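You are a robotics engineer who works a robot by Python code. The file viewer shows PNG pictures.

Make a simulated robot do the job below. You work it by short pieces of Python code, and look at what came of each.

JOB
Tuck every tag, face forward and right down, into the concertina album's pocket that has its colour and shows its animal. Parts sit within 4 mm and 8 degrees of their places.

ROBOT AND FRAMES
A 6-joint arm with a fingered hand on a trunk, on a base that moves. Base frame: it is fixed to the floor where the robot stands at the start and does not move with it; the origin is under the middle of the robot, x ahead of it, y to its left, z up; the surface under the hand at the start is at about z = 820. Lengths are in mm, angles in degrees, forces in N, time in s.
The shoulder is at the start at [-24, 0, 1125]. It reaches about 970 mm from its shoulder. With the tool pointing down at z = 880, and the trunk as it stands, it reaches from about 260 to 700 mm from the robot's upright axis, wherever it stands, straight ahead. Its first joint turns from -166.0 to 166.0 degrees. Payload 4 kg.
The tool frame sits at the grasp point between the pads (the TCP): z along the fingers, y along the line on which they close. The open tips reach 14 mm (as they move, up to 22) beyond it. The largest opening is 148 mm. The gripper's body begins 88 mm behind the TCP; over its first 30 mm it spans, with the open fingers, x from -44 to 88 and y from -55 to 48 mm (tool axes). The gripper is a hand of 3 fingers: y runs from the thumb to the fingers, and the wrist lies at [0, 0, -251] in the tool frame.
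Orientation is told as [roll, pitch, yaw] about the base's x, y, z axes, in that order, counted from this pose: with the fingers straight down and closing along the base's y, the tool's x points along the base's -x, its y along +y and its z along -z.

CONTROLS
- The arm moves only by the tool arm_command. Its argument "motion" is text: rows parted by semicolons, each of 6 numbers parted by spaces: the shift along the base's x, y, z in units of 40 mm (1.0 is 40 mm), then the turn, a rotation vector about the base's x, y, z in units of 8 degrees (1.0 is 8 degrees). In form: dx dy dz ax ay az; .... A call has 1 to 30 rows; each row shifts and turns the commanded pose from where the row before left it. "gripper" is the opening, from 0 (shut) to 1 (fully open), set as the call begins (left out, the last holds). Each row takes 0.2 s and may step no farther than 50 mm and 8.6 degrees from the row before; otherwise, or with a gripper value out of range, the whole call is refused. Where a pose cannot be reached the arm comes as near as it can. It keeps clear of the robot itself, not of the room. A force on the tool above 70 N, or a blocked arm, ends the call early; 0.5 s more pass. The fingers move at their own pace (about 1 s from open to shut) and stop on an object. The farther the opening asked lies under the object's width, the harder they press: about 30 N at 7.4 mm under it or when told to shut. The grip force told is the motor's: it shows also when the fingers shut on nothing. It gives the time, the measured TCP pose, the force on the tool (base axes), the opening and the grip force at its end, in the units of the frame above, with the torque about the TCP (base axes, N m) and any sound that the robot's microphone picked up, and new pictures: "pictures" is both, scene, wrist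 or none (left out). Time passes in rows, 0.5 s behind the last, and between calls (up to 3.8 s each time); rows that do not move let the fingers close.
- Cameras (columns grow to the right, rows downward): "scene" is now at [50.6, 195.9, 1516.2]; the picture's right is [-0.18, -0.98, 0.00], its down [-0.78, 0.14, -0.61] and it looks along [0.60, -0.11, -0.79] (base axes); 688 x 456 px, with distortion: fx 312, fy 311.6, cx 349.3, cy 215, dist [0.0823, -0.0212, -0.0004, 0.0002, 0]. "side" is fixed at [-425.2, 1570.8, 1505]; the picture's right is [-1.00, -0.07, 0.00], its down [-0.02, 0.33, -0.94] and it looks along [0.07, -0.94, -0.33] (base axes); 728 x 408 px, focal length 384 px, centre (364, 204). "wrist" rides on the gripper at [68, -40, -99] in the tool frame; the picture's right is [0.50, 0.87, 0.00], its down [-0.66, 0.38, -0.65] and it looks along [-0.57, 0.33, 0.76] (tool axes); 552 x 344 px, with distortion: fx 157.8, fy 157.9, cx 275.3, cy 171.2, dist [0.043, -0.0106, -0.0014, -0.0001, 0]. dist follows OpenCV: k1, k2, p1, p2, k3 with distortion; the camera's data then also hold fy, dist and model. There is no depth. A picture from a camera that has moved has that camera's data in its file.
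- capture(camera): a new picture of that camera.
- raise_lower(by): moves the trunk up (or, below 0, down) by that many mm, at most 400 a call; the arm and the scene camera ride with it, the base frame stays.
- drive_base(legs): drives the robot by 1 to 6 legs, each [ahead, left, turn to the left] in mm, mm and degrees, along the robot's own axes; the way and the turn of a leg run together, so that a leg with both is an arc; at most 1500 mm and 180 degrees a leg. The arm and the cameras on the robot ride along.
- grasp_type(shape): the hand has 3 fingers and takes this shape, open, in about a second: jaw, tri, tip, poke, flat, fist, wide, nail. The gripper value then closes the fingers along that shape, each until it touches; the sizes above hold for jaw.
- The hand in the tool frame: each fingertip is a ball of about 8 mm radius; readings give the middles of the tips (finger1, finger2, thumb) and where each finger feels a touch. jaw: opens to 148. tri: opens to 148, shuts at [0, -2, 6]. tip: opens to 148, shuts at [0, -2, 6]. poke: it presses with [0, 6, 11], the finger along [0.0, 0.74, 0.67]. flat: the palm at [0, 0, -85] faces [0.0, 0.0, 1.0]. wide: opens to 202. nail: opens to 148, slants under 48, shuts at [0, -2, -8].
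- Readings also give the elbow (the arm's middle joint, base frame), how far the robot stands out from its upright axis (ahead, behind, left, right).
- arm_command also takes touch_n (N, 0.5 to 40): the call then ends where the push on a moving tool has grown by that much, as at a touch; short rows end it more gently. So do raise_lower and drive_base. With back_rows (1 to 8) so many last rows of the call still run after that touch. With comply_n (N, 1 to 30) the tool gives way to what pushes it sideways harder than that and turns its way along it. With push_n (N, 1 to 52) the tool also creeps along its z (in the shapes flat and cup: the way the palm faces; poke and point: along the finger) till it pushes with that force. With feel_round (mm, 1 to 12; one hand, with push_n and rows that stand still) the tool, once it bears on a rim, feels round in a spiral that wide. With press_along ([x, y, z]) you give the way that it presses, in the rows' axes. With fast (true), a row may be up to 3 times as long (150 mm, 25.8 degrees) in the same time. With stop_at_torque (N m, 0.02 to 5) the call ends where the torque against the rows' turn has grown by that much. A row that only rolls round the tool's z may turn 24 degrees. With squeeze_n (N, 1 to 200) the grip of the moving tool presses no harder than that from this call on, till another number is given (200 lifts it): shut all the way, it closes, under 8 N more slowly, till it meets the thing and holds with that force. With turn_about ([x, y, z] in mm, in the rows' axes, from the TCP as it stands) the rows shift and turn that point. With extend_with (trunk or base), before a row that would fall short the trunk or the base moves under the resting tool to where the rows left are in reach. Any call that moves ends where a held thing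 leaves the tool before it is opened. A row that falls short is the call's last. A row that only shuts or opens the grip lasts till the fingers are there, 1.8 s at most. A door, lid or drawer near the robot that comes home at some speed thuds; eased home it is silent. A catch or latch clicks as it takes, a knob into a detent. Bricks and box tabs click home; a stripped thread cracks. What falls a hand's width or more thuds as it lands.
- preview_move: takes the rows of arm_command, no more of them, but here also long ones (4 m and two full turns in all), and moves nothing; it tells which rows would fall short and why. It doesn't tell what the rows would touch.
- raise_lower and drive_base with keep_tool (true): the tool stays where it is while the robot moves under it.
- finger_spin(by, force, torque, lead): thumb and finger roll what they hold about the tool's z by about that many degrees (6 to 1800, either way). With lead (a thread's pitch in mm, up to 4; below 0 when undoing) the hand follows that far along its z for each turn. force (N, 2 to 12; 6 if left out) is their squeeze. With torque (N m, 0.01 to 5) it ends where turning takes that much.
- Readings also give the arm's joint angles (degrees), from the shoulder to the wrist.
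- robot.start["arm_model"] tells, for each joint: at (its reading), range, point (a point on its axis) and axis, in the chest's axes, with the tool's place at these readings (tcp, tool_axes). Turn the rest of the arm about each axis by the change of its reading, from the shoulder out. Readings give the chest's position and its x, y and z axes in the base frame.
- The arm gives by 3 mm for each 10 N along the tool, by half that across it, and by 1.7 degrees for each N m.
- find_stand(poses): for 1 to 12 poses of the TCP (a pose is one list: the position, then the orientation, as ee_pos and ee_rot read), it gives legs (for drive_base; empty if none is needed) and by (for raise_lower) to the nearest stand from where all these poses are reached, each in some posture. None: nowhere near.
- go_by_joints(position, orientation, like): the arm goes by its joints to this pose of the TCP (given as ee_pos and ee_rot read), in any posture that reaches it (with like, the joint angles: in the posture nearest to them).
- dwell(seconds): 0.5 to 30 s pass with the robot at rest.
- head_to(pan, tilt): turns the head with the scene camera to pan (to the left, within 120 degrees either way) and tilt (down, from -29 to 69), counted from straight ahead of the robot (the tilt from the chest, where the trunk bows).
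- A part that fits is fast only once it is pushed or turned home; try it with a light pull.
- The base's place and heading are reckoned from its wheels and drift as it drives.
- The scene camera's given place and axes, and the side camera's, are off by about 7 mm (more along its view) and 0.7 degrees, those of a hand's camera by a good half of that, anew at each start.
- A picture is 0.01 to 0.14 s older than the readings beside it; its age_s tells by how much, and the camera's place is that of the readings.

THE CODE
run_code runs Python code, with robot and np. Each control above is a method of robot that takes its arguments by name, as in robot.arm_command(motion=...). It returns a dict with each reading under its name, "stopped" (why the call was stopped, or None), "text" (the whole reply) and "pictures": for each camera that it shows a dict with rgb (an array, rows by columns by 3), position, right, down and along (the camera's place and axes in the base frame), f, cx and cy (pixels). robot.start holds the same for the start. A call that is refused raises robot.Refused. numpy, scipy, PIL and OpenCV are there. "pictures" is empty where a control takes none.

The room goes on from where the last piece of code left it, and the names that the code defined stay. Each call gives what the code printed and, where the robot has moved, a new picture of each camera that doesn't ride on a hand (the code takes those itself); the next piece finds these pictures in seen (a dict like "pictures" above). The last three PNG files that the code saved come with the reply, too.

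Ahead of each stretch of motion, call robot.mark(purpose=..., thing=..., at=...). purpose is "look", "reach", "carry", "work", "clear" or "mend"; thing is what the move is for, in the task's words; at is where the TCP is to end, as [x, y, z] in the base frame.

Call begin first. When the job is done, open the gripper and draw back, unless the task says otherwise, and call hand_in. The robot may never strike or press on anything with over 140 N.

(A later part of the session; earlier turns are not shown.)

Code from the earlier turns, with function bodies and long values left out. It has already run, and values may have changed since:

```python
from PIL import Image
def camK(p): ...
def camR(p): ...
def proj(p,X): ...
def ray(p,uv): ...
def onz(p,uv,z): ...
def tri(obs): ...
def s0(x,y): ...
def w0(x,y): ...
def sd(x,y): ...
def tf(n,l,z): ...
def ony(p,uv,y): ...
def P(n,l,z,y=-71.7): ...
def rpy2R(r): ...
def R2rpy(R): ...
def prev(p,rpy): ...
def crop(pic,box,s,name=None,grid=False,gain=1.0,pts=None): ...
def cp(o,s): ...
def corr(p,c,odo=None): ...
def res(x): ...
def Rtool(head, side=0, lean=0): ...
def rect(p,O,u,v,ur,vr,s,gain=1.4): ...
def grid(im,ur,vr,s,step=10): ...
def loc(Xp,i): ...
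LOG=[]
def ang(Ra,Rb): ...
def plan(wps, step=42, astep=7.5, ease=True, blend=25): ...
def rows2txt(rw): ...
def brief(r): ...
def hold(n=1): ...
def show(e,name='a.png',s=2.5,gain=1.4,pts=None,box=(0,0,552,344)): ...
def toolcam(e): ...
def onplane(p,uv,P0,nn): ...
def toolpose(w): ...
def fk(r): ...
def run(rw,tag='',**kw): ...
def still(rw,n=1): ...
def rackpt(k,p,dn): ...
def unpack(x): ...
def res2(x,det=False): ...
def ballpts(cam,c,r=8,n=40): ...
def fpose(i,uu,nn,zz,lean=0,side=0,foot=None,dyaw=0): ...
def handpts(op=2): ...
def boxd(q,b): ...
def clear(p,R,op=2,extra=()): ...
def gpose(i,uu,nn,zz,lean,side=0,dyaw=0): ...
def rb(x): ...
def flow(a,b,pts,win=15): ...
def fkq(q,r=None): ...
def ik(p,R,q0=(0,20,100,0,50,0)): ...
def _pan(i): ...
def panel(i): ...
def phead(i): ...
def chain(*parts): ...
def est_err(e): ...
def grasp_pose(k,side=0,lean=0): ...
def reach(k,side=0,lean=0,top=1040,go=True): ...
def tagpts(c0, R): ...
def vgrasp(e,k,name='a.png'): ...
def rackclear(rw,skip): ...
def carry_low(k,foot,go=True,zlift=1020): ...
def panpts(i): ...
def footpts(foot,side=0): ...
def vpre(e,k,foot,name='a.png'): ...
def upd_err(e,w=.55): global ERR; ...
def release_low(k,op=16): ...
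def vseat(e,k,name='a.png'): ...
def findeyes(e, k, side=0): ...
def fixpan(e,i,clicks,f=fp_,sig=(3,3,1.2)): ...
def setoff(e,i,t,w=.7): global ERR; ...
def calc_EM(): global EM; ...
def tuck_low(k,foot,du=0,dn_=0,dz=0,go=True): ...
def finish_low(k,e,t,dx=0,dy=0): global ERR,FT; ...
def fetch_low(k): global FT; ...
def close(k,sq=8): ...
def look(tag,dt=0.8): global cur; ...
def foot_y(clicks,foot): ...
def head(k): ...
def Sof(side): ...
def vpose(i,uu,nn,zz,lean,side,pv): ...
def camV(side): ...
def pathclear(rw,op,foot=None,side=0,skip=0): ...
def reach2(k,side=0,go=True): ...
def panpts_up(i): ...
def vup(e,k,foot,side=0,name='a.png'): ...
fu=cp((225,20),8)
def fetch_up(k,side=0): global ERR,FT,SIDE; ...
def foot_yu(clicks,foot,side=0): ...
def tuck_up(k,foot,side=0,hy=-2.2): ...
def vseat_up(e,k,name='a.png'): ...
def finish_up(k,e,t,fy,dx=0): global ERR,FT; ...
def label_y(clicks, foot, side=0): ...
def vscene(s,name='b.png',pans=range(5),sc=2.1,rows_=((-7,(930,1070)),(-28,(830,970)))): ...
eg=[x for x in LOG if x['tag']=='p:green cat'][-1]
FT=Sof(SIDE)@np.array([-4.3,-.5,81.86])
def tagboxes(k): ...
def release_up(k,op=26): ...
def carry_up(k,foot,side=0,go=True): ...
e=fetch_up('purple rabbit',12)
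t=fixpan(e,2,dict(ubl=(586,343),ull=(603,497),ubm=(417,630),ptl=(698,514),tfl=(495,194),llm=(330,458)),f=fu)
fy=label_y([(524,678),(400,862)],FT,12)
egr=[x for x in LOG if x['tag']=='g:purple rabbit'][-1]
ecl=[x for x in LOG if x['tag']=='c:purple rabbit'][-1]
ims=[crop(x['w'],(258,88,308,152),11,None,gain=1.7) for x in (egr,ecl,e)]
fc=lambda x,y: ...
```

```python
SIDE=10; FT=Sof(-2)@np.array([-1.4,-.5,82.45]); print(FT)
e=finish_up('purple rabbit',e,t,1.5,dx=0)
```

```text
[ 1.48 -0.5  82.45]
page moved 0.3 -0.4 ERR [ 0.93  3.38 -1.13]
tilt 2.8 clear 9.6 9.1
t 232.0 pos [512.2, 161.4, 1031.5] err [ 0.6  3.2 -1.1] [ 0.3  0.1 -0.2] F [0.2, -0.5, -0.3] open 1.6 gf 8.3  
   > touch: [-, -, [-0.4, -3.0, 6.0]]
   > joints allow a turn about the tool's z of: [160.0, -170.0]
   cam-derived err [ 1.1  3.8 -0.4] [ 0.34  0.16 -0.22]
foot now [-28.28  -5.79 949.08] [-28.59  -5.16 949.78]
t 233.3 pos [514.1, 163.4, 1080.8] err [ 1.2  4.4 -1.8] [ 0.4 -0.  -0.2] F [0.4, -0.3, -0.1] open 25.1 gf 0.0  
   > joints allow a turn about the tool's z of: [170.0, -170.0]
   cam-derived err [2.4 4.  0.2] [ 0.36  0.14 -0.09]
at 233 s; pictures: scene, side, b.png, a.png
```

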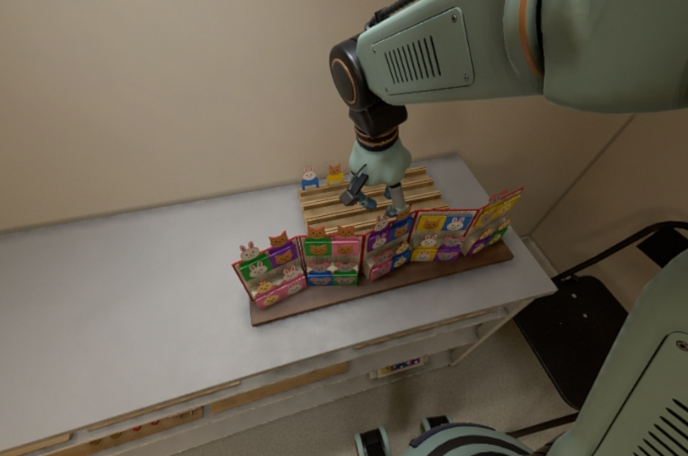

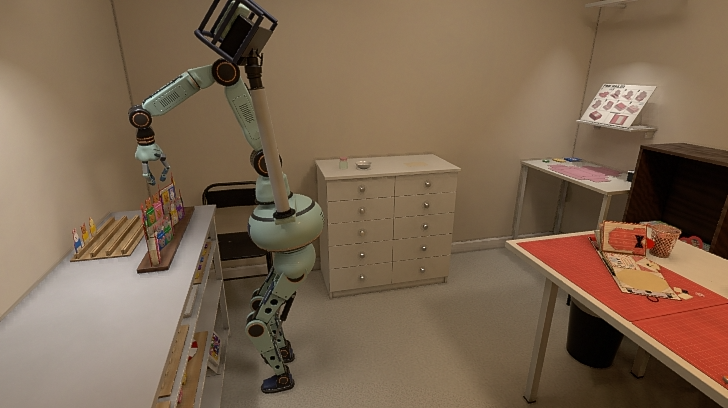

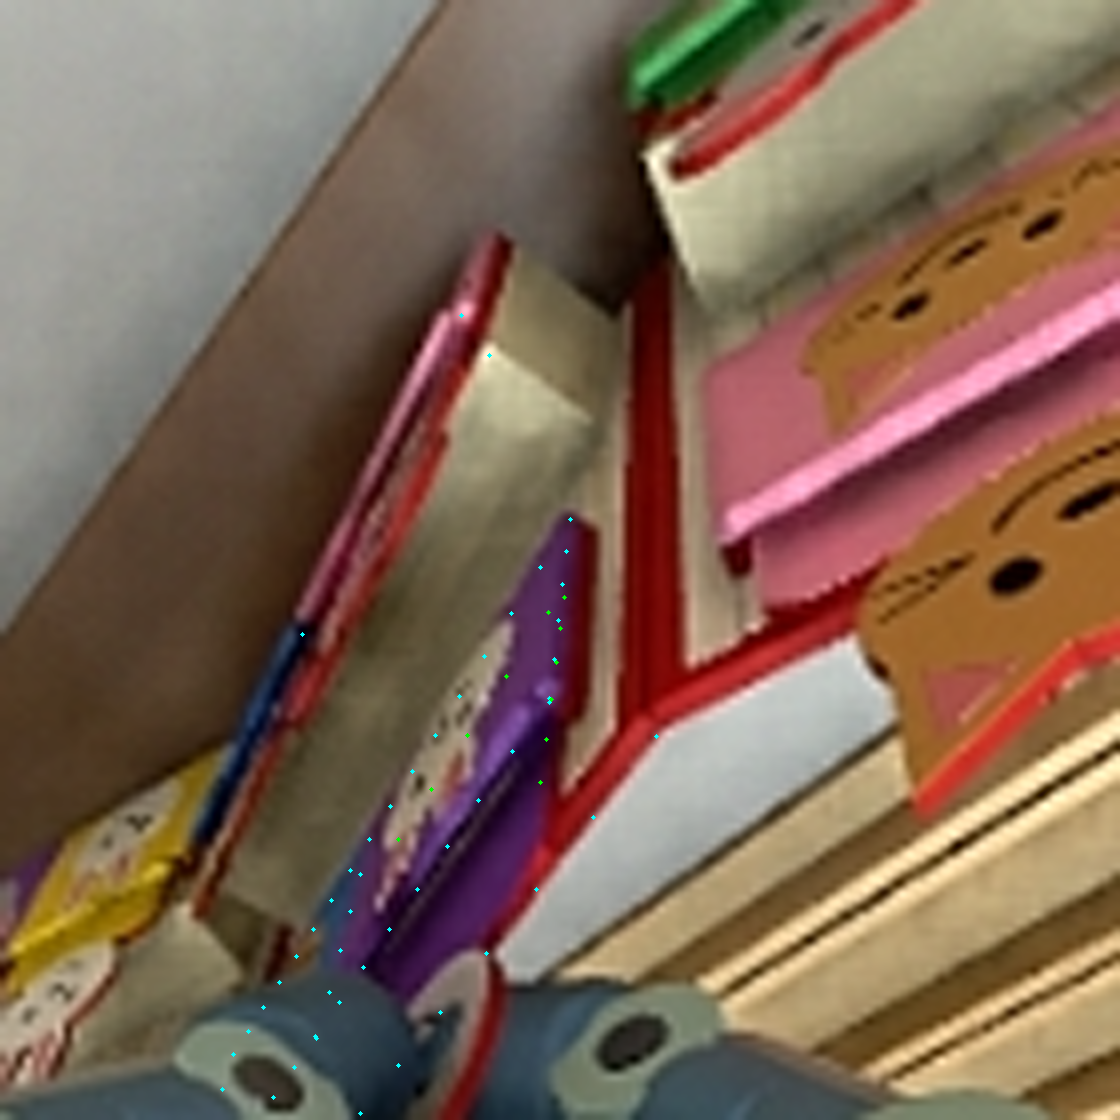

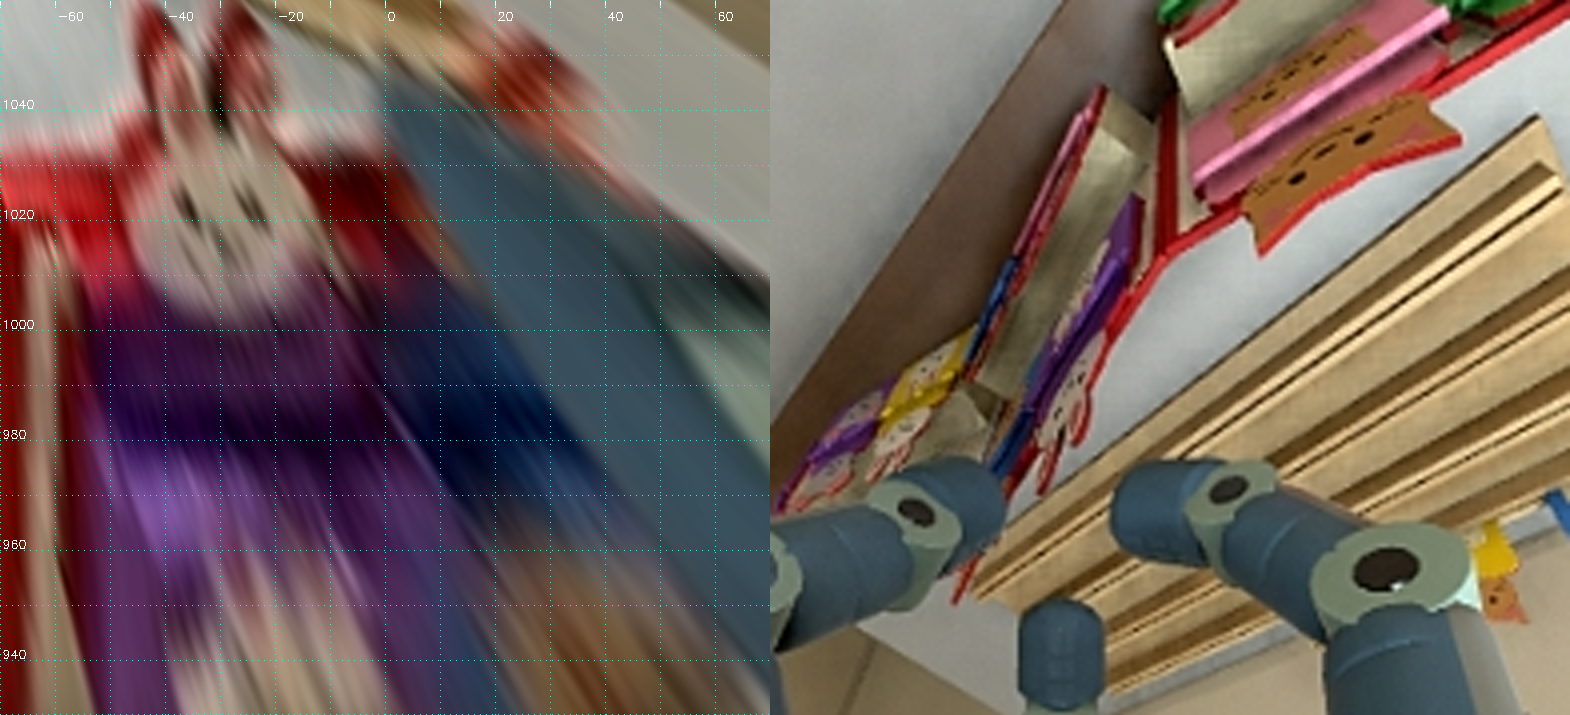

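```python
e=fetch_up('yellow cat',0); print(FT)
```

```text
yellow cat top 1045 rows 13 clear 33.3 14.8
t 236.4 pos [772.2, 278.3, 908.5] err [ 1.3  3.3 -1. ] [ 0.   0.  -0.1] F [0.1, 0.9, -0.7] open 30.8 gf 0.0  
   > joints allow a turn about the tool's z of: [160.0, -170.0]
   cam-derived err [ 2.8  3.2 -1.6] [ 0.08 -0.   -0.01]
yellow cat offset l,n 0.1 -0.1 score 0.54 head in tool [ 0.05 -2.95  7.79]
t 237.9 pos [772.1, 278.3, 908.8] err [ 1.2  3.3 -0.7] [ 0.   0.  -0.1] F [-0.2, 0.7, -0.3] open 1.5 gf 7.2  
   > mean force: [-0.08, -0.11, 0.2]
   > touch: [[7.4, -0.3, 6.2], [-5.3, -2.3, 7.1], [0.2, -3.9, 7.0]]
   > joints allow a turn about the tool's z of: [160.0, -170.0]
   cam-derived err [ 2.7  3.2 -1.3] [ 0.09 -0.05  0.  ]
[[9.0, 4.6, 5.7], [-5.7, 4.1, 7.2], [0.6, -11.4, 6.2]]
yellow cat zt 1032 0 rows 14 clear 31.7 14.9 rack 20.0
t 241.5 pos [546.1, 50.0, 1098.6] err [1.  3.7 1.1] [ 0.3 -0.1  0.1] F [-0.8, -0.5, -0.3] open 2.1 gf 7.6  
   > touch: [[4.7, 0.2, 4.8], [-4.4, -0.6, 5.6], [0.0, -4.0, 6.2]]
   > joints allow a turn about the tool's z of: [170.0, -170.0]
   cam-derived err [2.  4.1 2.3] [ 0.27 -0.19  0.08]
[-0.25 -0.5  81.79]
at 241 s; pictures: scene, side, c.png, a.png
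```

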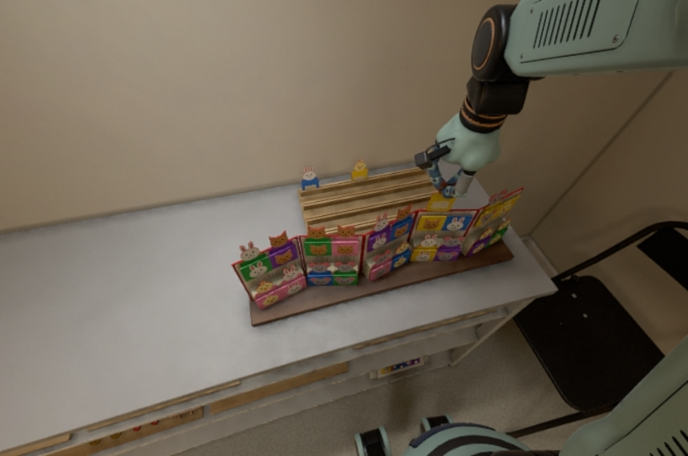

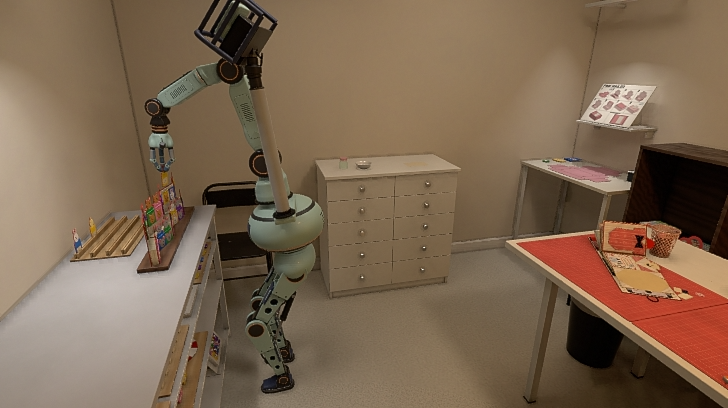

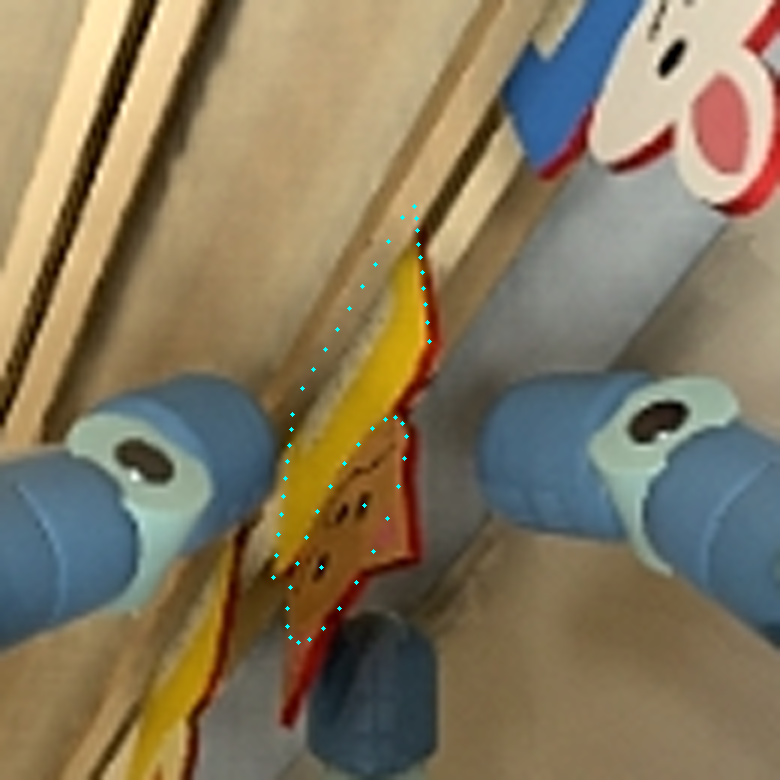

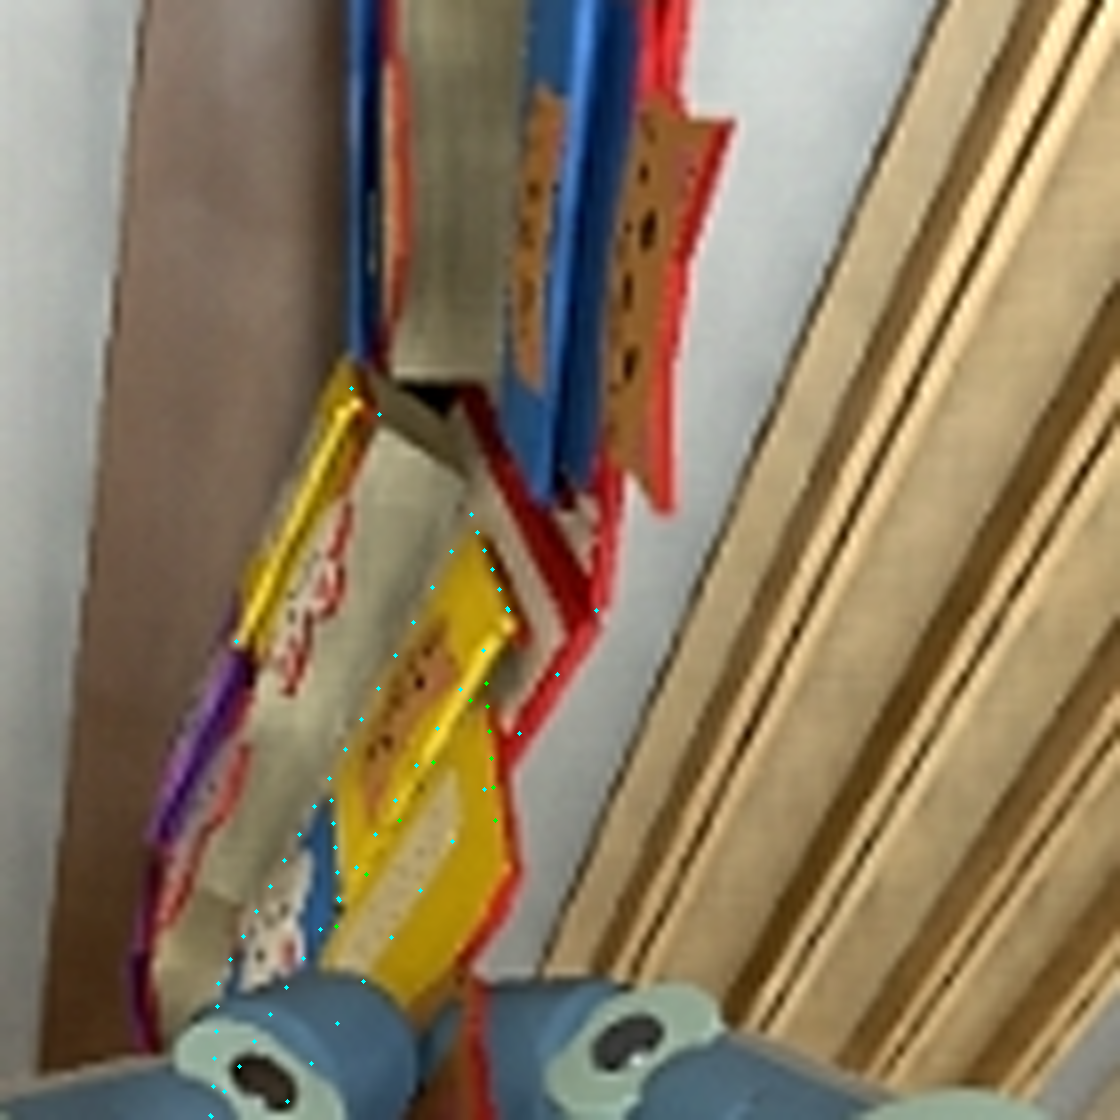

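```python
t=fixpan(e,3,dict(ubl=(475,529),ull=(509,625),ubm=(333,787),ptl=(600,628),tfl=(382,426),llm=(243,648)),f=fu)
fy=label_y([(455,770),(344,945)],FT); print(fy)
a=crop(eg['w'],(250,65,305,150),11,None,gain=1.3); b=crop(e['w'],(250,65,305,150),11,None,gain=1.3)
Image.fromarray(np.hstack([a,b])).save('b.png')
print(calc_EM())
```

```text
panel shift u,n,z [ 1.57  1.78 -0.1 ] res {'ubl': [-0.1, -0.0], 'ull': [0.3, -0.3], 'ubm': [-0.0, 0.2], 'ptl': [-0.1, -0.2], 'tfl': [0.1, 0.1], 'llm': [-0.4, 0.4]}
label edge [[13.3, -0.2, 72.8], [-18.1, -0.8, 72.8]]
0.4777426521336068
[ 1.33  3.19 -0.7 ]
at 241 s; pictures: b.png
```

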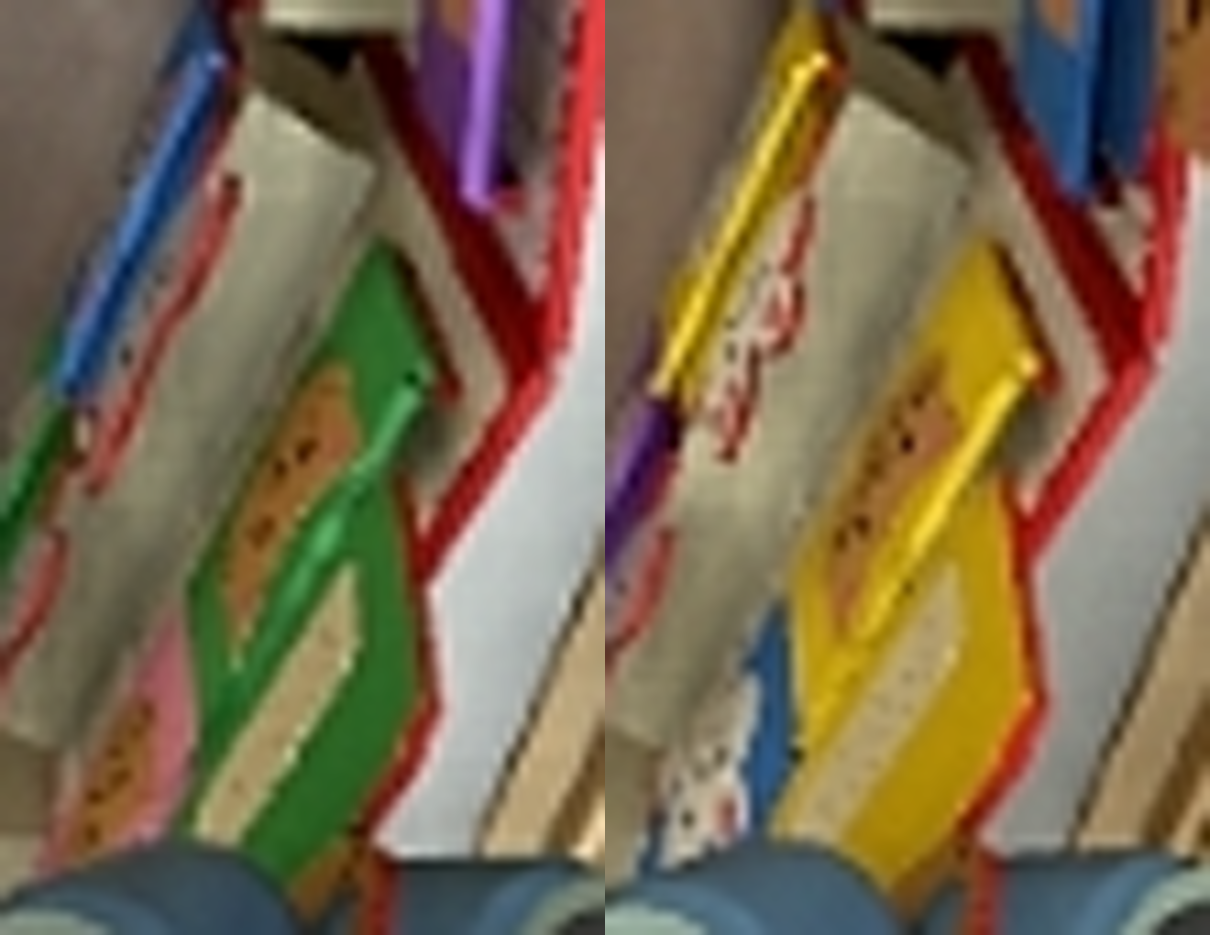

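```python
e=finish_up('yellow cat',e,t,fy,dx=-.4)
```

```text
page moved 1.2 0.9 ERR [0.99 3.99 0.74]
tilt 2.0 clear 10.2 11.5
t 244.9 pos [565.2, 50.3, 1030.6] err [0.3 4.3 0.6] [ 0.4 -0.3  0.1] F [-1.0, -0.7, 0.5] open 2.8 gf 8.1  
   > touch: [-, [-2.8, 1.3, 4.1], [0.3, -3.0, 5.7]]
   > joints allow a turn about the tool's z of: [170.0, -170.0]
   cam-derived err [-0.2  4.3  0.2] [ 0.47 -0.26  0.02]
foot now [-28.69  -5.82 948.83] [-28.85  -6.31 948.46]
t 246.2 pos [567.9, 49.0, 1079.4] err [ 1.5  2.8 -0.6] [0.4 0.1 0. ] F [-0.1, 0.3, -0.5] open 27.5 gf 0.0  
   > joints allow a turn about the tool's z of: [170.0, -170.0]
   cam-derived err [0.7 3.1 0.2] [0.47 0.01 0.04]
at 246 s; pictures: scene, side, b.png, a.png
```

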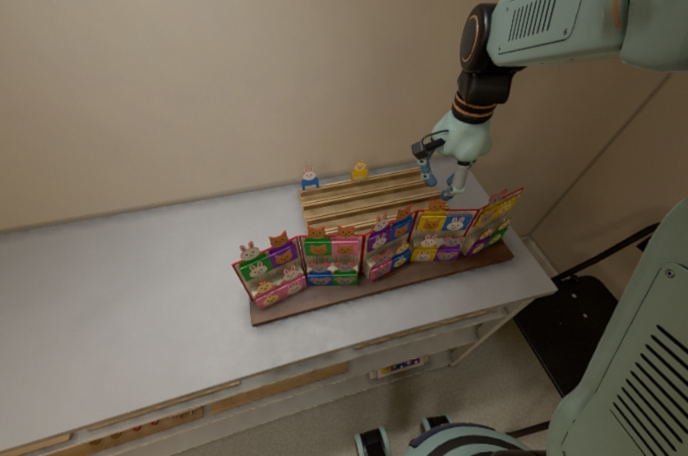

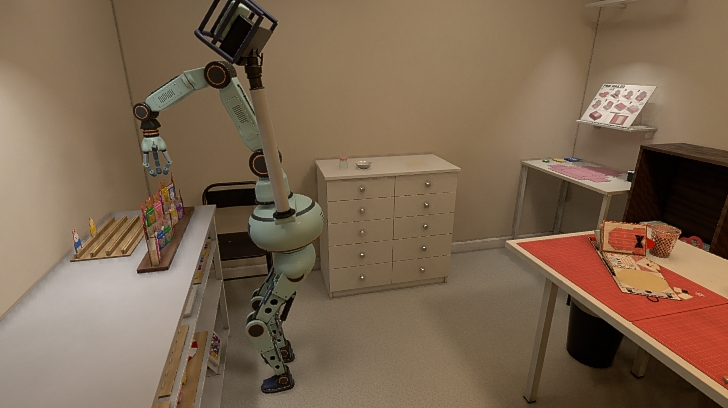

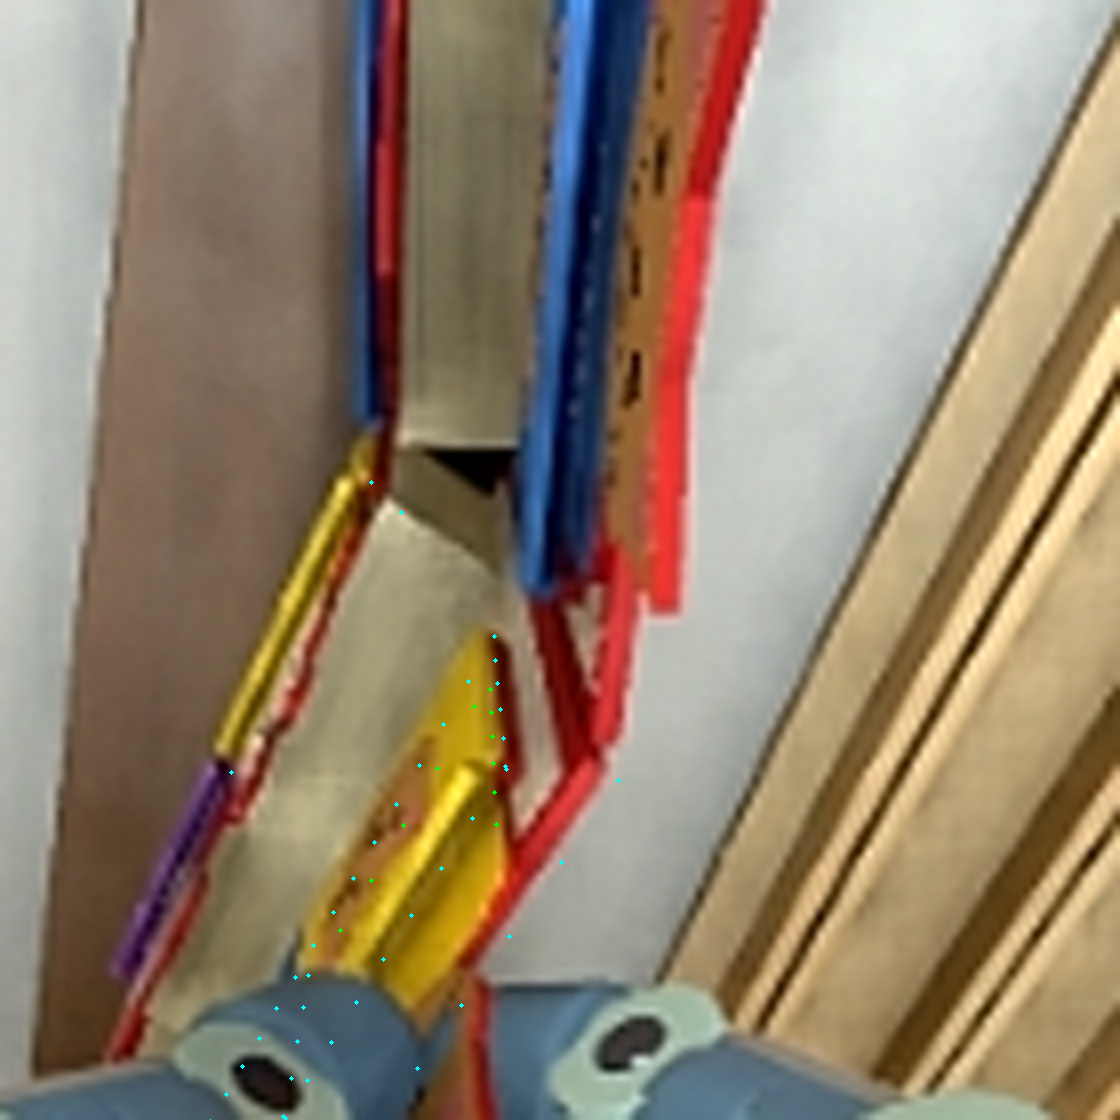

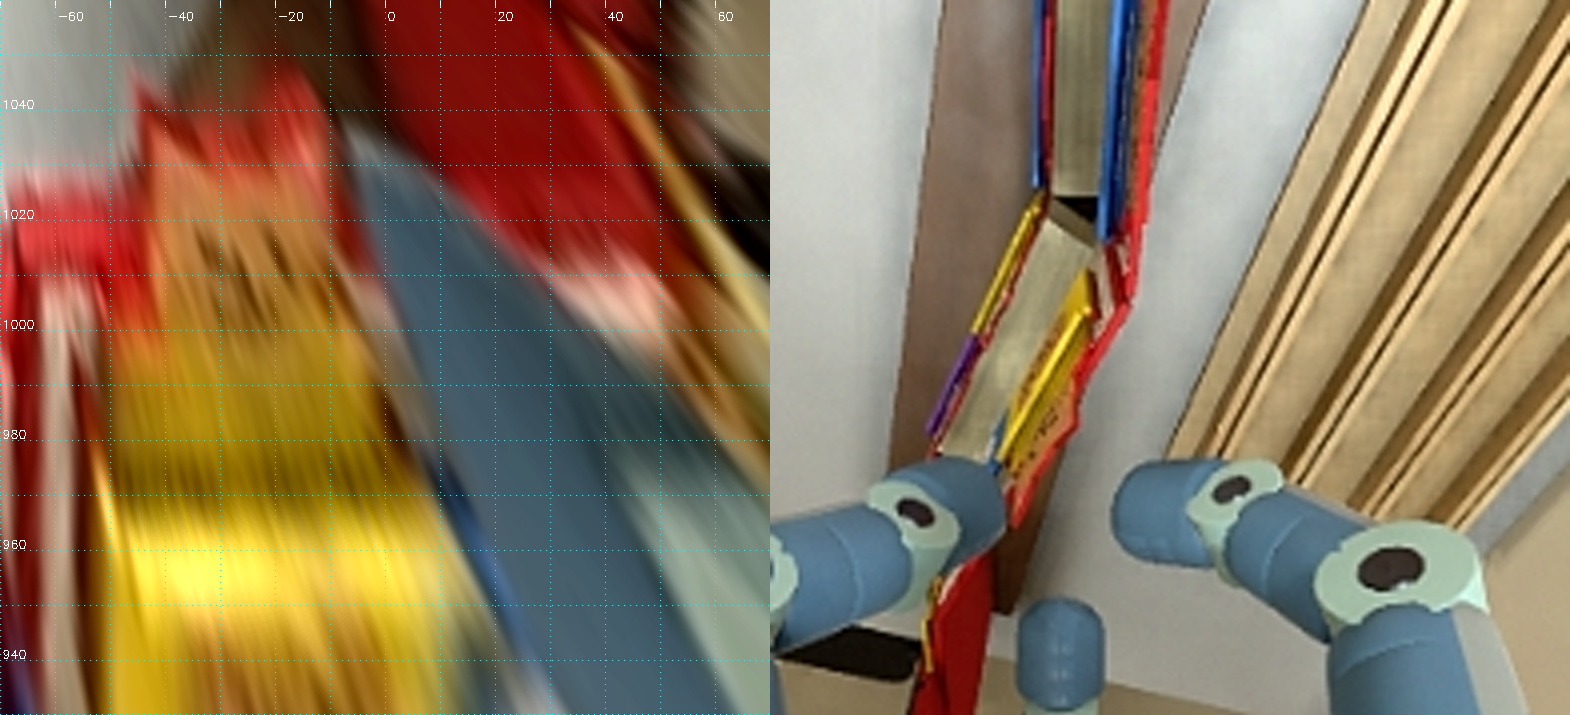

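```python
e=fetch_up('blue rabbit',-8); print(FT)
```

```text
blue rabbit top 1045 rows 14 clear 31.8 23.8
t 249.4 pos [748.9, 345.2, 908.0] err [ 0.5  2.8 -1. ] [ 0.1  0.  -0.2] F [-0.3, 0.6, -0.4] open 32.1 gf 0.0  
   > joints allow a turn about the tool's z of: [160.0, -170.0]
   cam-derived err [ 1.3  3.6 -0.1] [-0.02  0.05 -0.27]
blue rabbit offset l,n -1.3 0.2 score 0.64 head in tool [-1.57 -2.11  7.77]
t 251.1 pos [749.1, 345.2, 908.5] err [ 0.7  2.8 -0.5] [ 0.  -0.1 -0.2] F [-0.1, -0.5, -0.1] open 2.1 gf 8.3  
   > mean force: [-0.18, -0.18, 0.09]
   > touch: [-, [-3.7, -1.4, 5.7], [0.2, -5.4, 6.0]]
   > joints allow a turn about the tool's z of: [160.0, -170.0]
   cam-derived err [1.4 3.6 0.3] [-0.   -0.01 -0.27]
[[8.7, 5.2, 5.9], [-5.1, 3.8, 6.0], [0.5, -10.7, 6.7]]
blue rabbit zt 1060 1 rows 17 clear 16.6 10.0 rack 75.1
t 255.0 pos [551.8, -7.7, 1097.2] err [1.  2.4 0. ] [0.2 0.3 0.1] F [0.9, 0.1, 0.5] open 0.6 gf 7.9  
   > touch: [-, -, [-0.1, -3.7, 5.8]]
   > joints allow a turn about the tool's z of: [190.0, -150.0]
   cam-derived err [1.5 2.  0.4] [0.24 0.21 0.14]
[-0.77 -0.5  81.91]
at 255 s; pictures: scene, side, c.png, a.png
```

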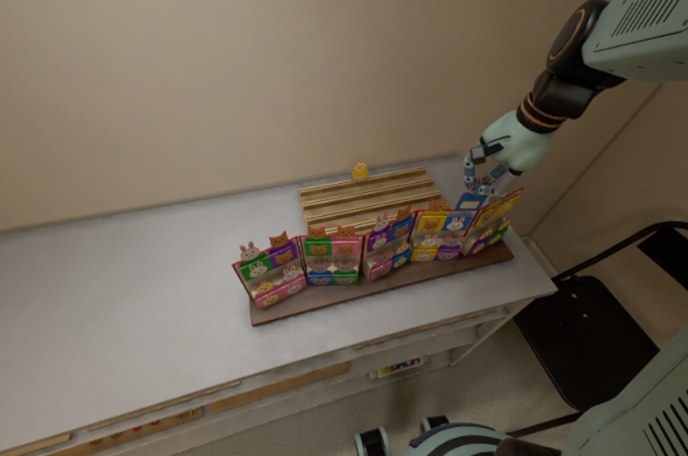

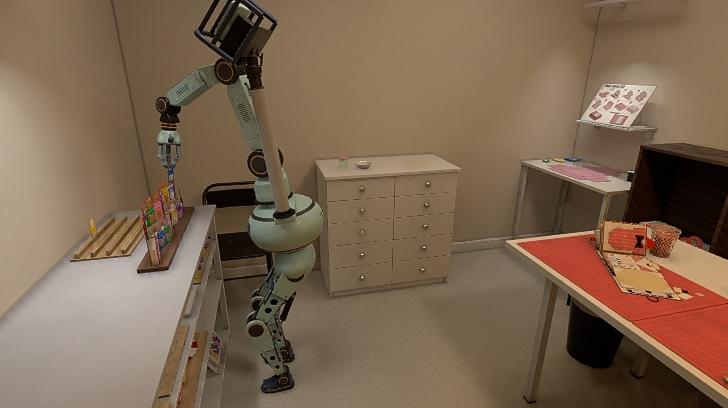

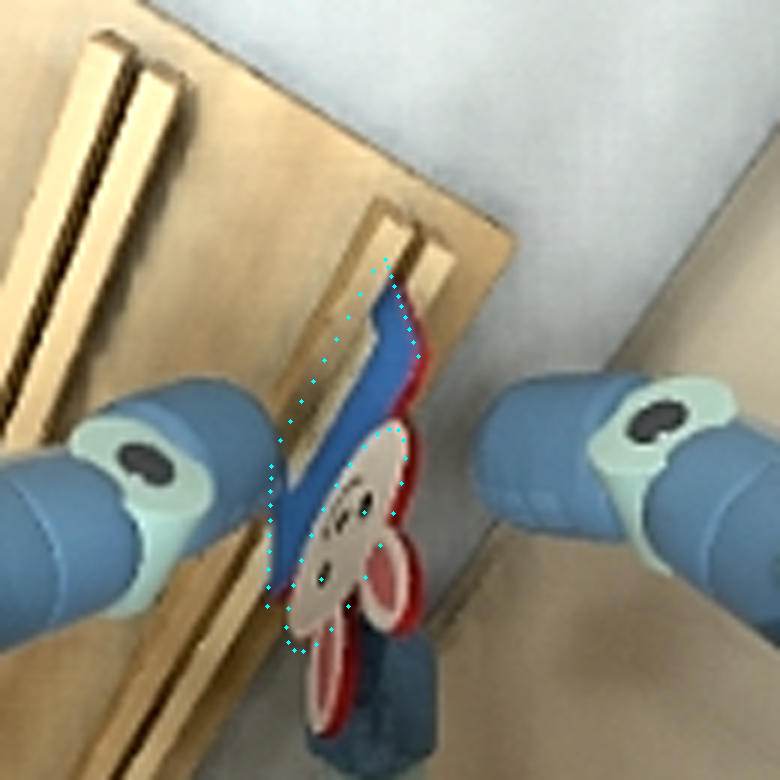

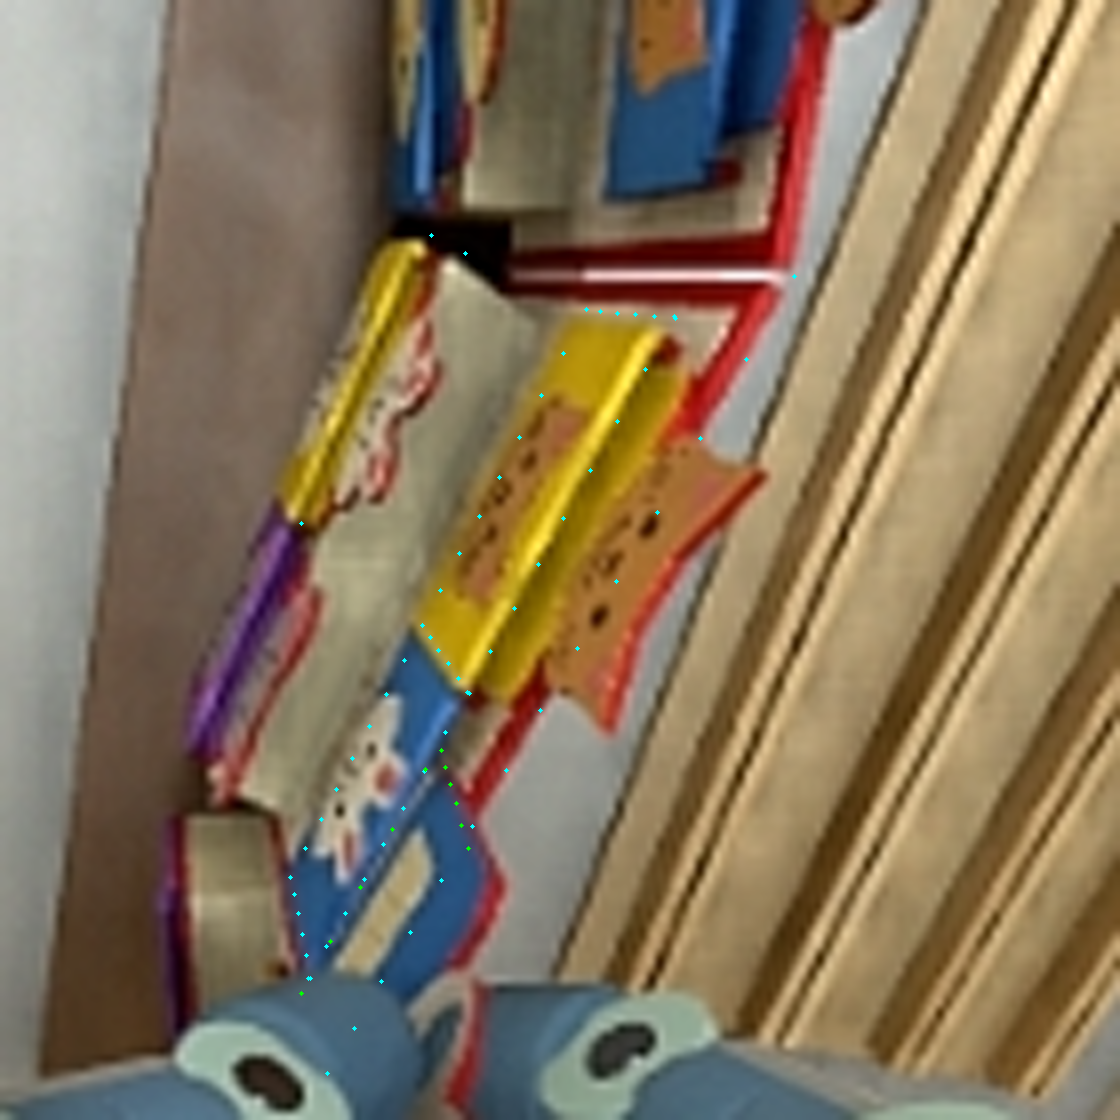

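```python
t=fixpan(e,3,dict(ubl=(569,319),ull=(660,326),ubm=(413,625),ulm=(461,692),ptl=(779,285),tfl=(448,259),llm=(293,521)),f=fu)
fy=label_y([(416,832),(335,966)],FT,-8); print(fy)
print('edge',onplane(camV(-8),[fu(488,878)],[0,-2.3,0],[0,1,0]),onplane(camV(-8),[fu(443,775)],[0,fy-1,0],[0,1,0]))
print('label top',onplane(camV(-8),[fu(434,876)],[0,0,48.5],[0,0,1]))
Image.fromarray(crop(e['w'],(255,100,305,152),18,None,gain=1.7)).save('b.png')
```

```text
panel shift u,n,z [ 1.5  -0.9  -1.54] res {'ubl': [0.6, -0.4], 'ull': [-0.0, -0.4], 'ubm': [-0.1, 0.5], 'ulm': [-0.6, 0.4], 'ptl': [-0.2, -0.1], 'tfl': [0.9, -0.1], 'llm': [0.1, 0.7]}
label edge [[12.7, -0.1, 72.9], [-10.8, -0.8, 72.9]]
0.5374278448607228
edge [[24.09 -2.3  21.62]] [[21.18 -0.46 74.23]]
label top [[14.68 -0.7  48.5 ]]
at 255 s; pictures: b.png
```

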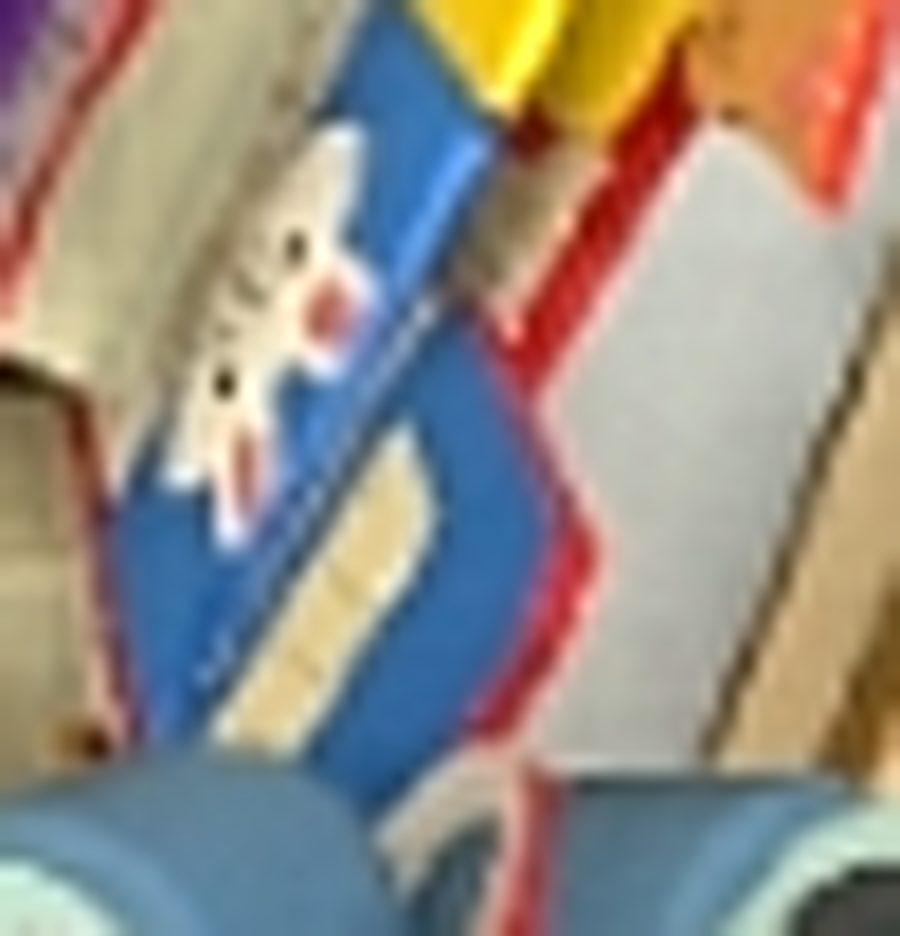

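```python
SIDE=-9; FT=Sof(-1)@np.array([-1.6,-.5,81.9]); print(FT)
e=finish_up('blue rabbit',e,t,.6,dx=0)
```

```text
[-0.17 -0.5  81.92]
page moved 0.9 -0.8 ERR [1.6  3.17 0.84]
tilt 2.1 clear 9.2 7.4
t 258.3 pos [571.1, -7.3, 1028.3] err [ 3.   2.7 -1.7] [0.2 0.4 0.2] F [0.0, 0.6, 0.5] open 0.6 gf 8.2  
   > touch: [-, -, [-0.6, -3.5, 5.1]]
   > joints allow a turn about the tool's z of: [190.0, -150.0]
   cam-derived err [0.9 3.1 0.1] [ 0.22  0.25 -0.  ]
foot now [ 28.09  -4.75 946.43] [ 27.49  -6.69 948.23]
t 259.5 pos [571.1, -8.1, 1076.9] err [ 1.5  1.8 -3.1] [0.1 0.3 0.1] F [0.7, -0.8, 0.3] open 25.5 gf 0.0  
   > joints allow a turn about the tool's z of: [190.0, -150.0]
   cam-derived err [ 1.2  2.1 -1.3] [0.23 0.13 0.08]
at 260 s; pictures: scene, side, b.png, a.png
```

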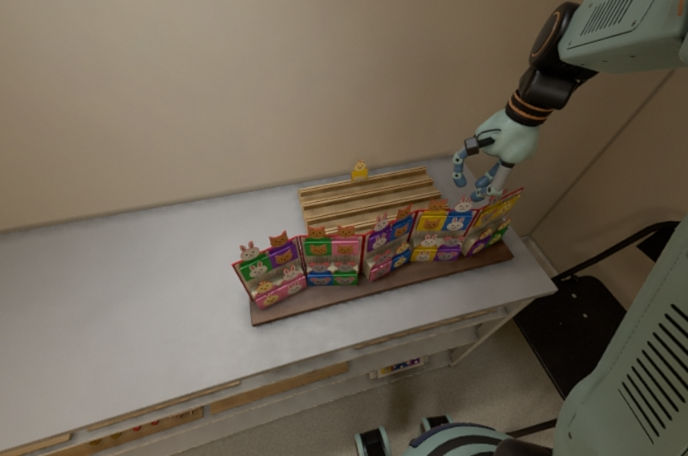

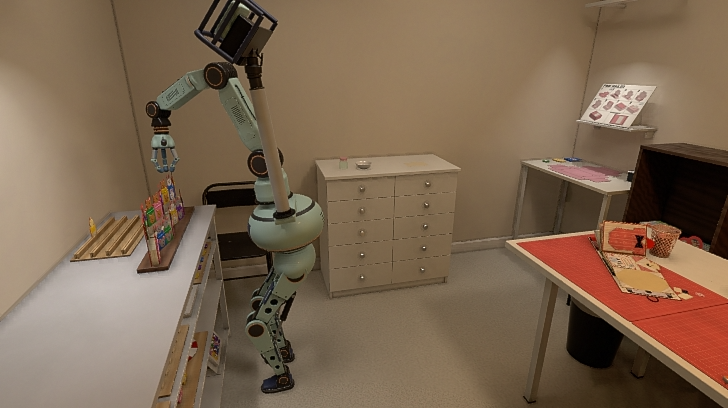

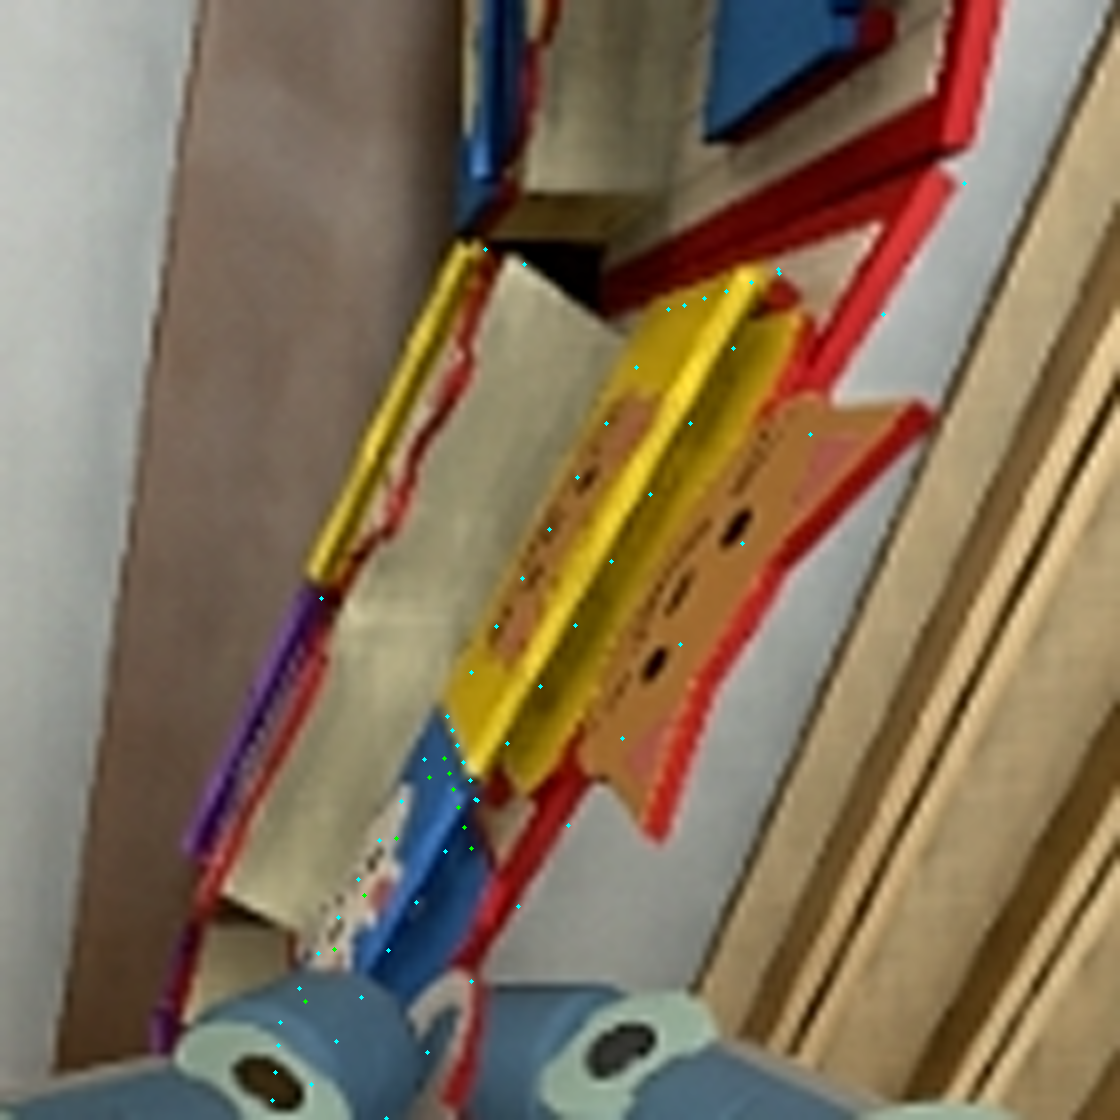

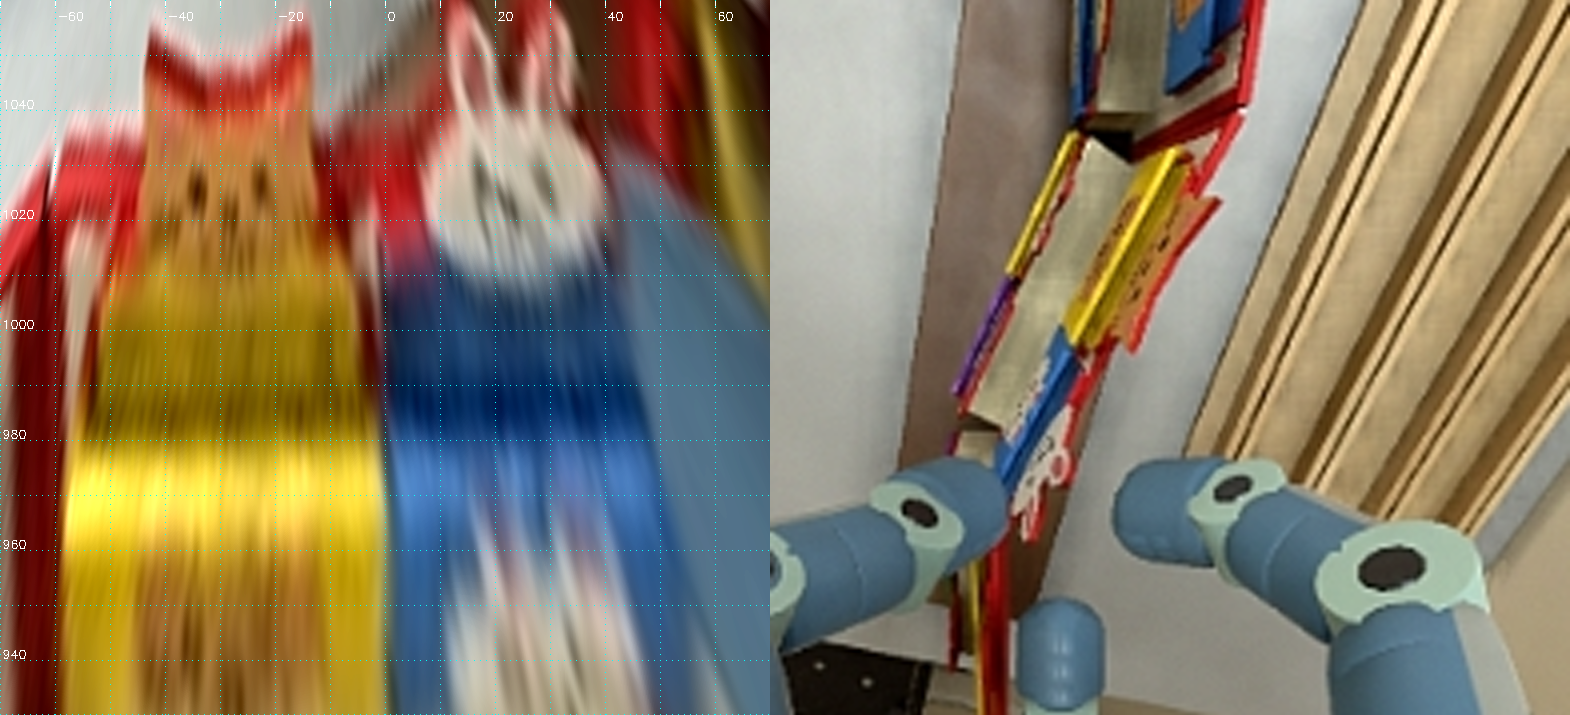

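```python
e=fetch_up('yellow chick',0); print(FT)
```

```text
yellow chick top 1045 rows 13 clear 31.6 13.1
t 262.5 pos [796.8, 209.8, 908.0] err [ 2.5  3.5 -1.1] [ 0.1 -0.1 -0.3] F [0.5, 0.0, -0.2] open 31.2 gf 0.1  
   > joints allow a turn about the tool's z of: [170.0, -170.0]
   cam-derived err [1.4 3.5 0.7] [ 0.23 -0.06 -0.2 ]
yellow chick offset l,n 1.6 -0.9 score 0.61 head in tool [ 1.53 -3.89  8.18]
t 264.0 pos [796.8, 209.7, 908.2] err [ 2.5  3.4 -0.9] [ 0.2 -0.2 -0.3] F [0.1, -0.8, 0.1] open 2.0 gf 5.8  
   > mean force: [-0.01, 0.03, 0.1]
   > touch: [-, [-7.6, -2.1, 7.5], [0.6, -3.4, 6.6]]
   > joints allow a turn about the tool's z of: [170.0, -170.0]
   cam-derived err [1.4 3.5 0.8] [ 0.24 -0.1  -0.19]
[[9.9, 6.5, 6.1], [-7.5, 5.5, 6.6], [-0.4, -10.8, 5.4]]
yellow chick zt 1075 0 rows 17 clear 22.1 9.0 rack 1000000000.0
t 268.1 pos [609.8, -130.8, 1100.5] err [2.5 3.7 3.1] [0.2 0.4 0.1] F [-0.2, -0.5, 0.6] open 1.7 gf 7.8  
   > touch: [[4.7, 1.0, 5.0], [-3.4, 1.2, 4.8], [0.0, -3.9, 5.7]]
   > joints allow a turn about the tool's z of: [220.0, -110.0]
   cam-derived err [2.8 4.8 3.4] [0.21 0.39 0.07]
[ 1.23 -0.5  82.18]
at 268 s; pictures: scene, side, c.png, a.png
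```

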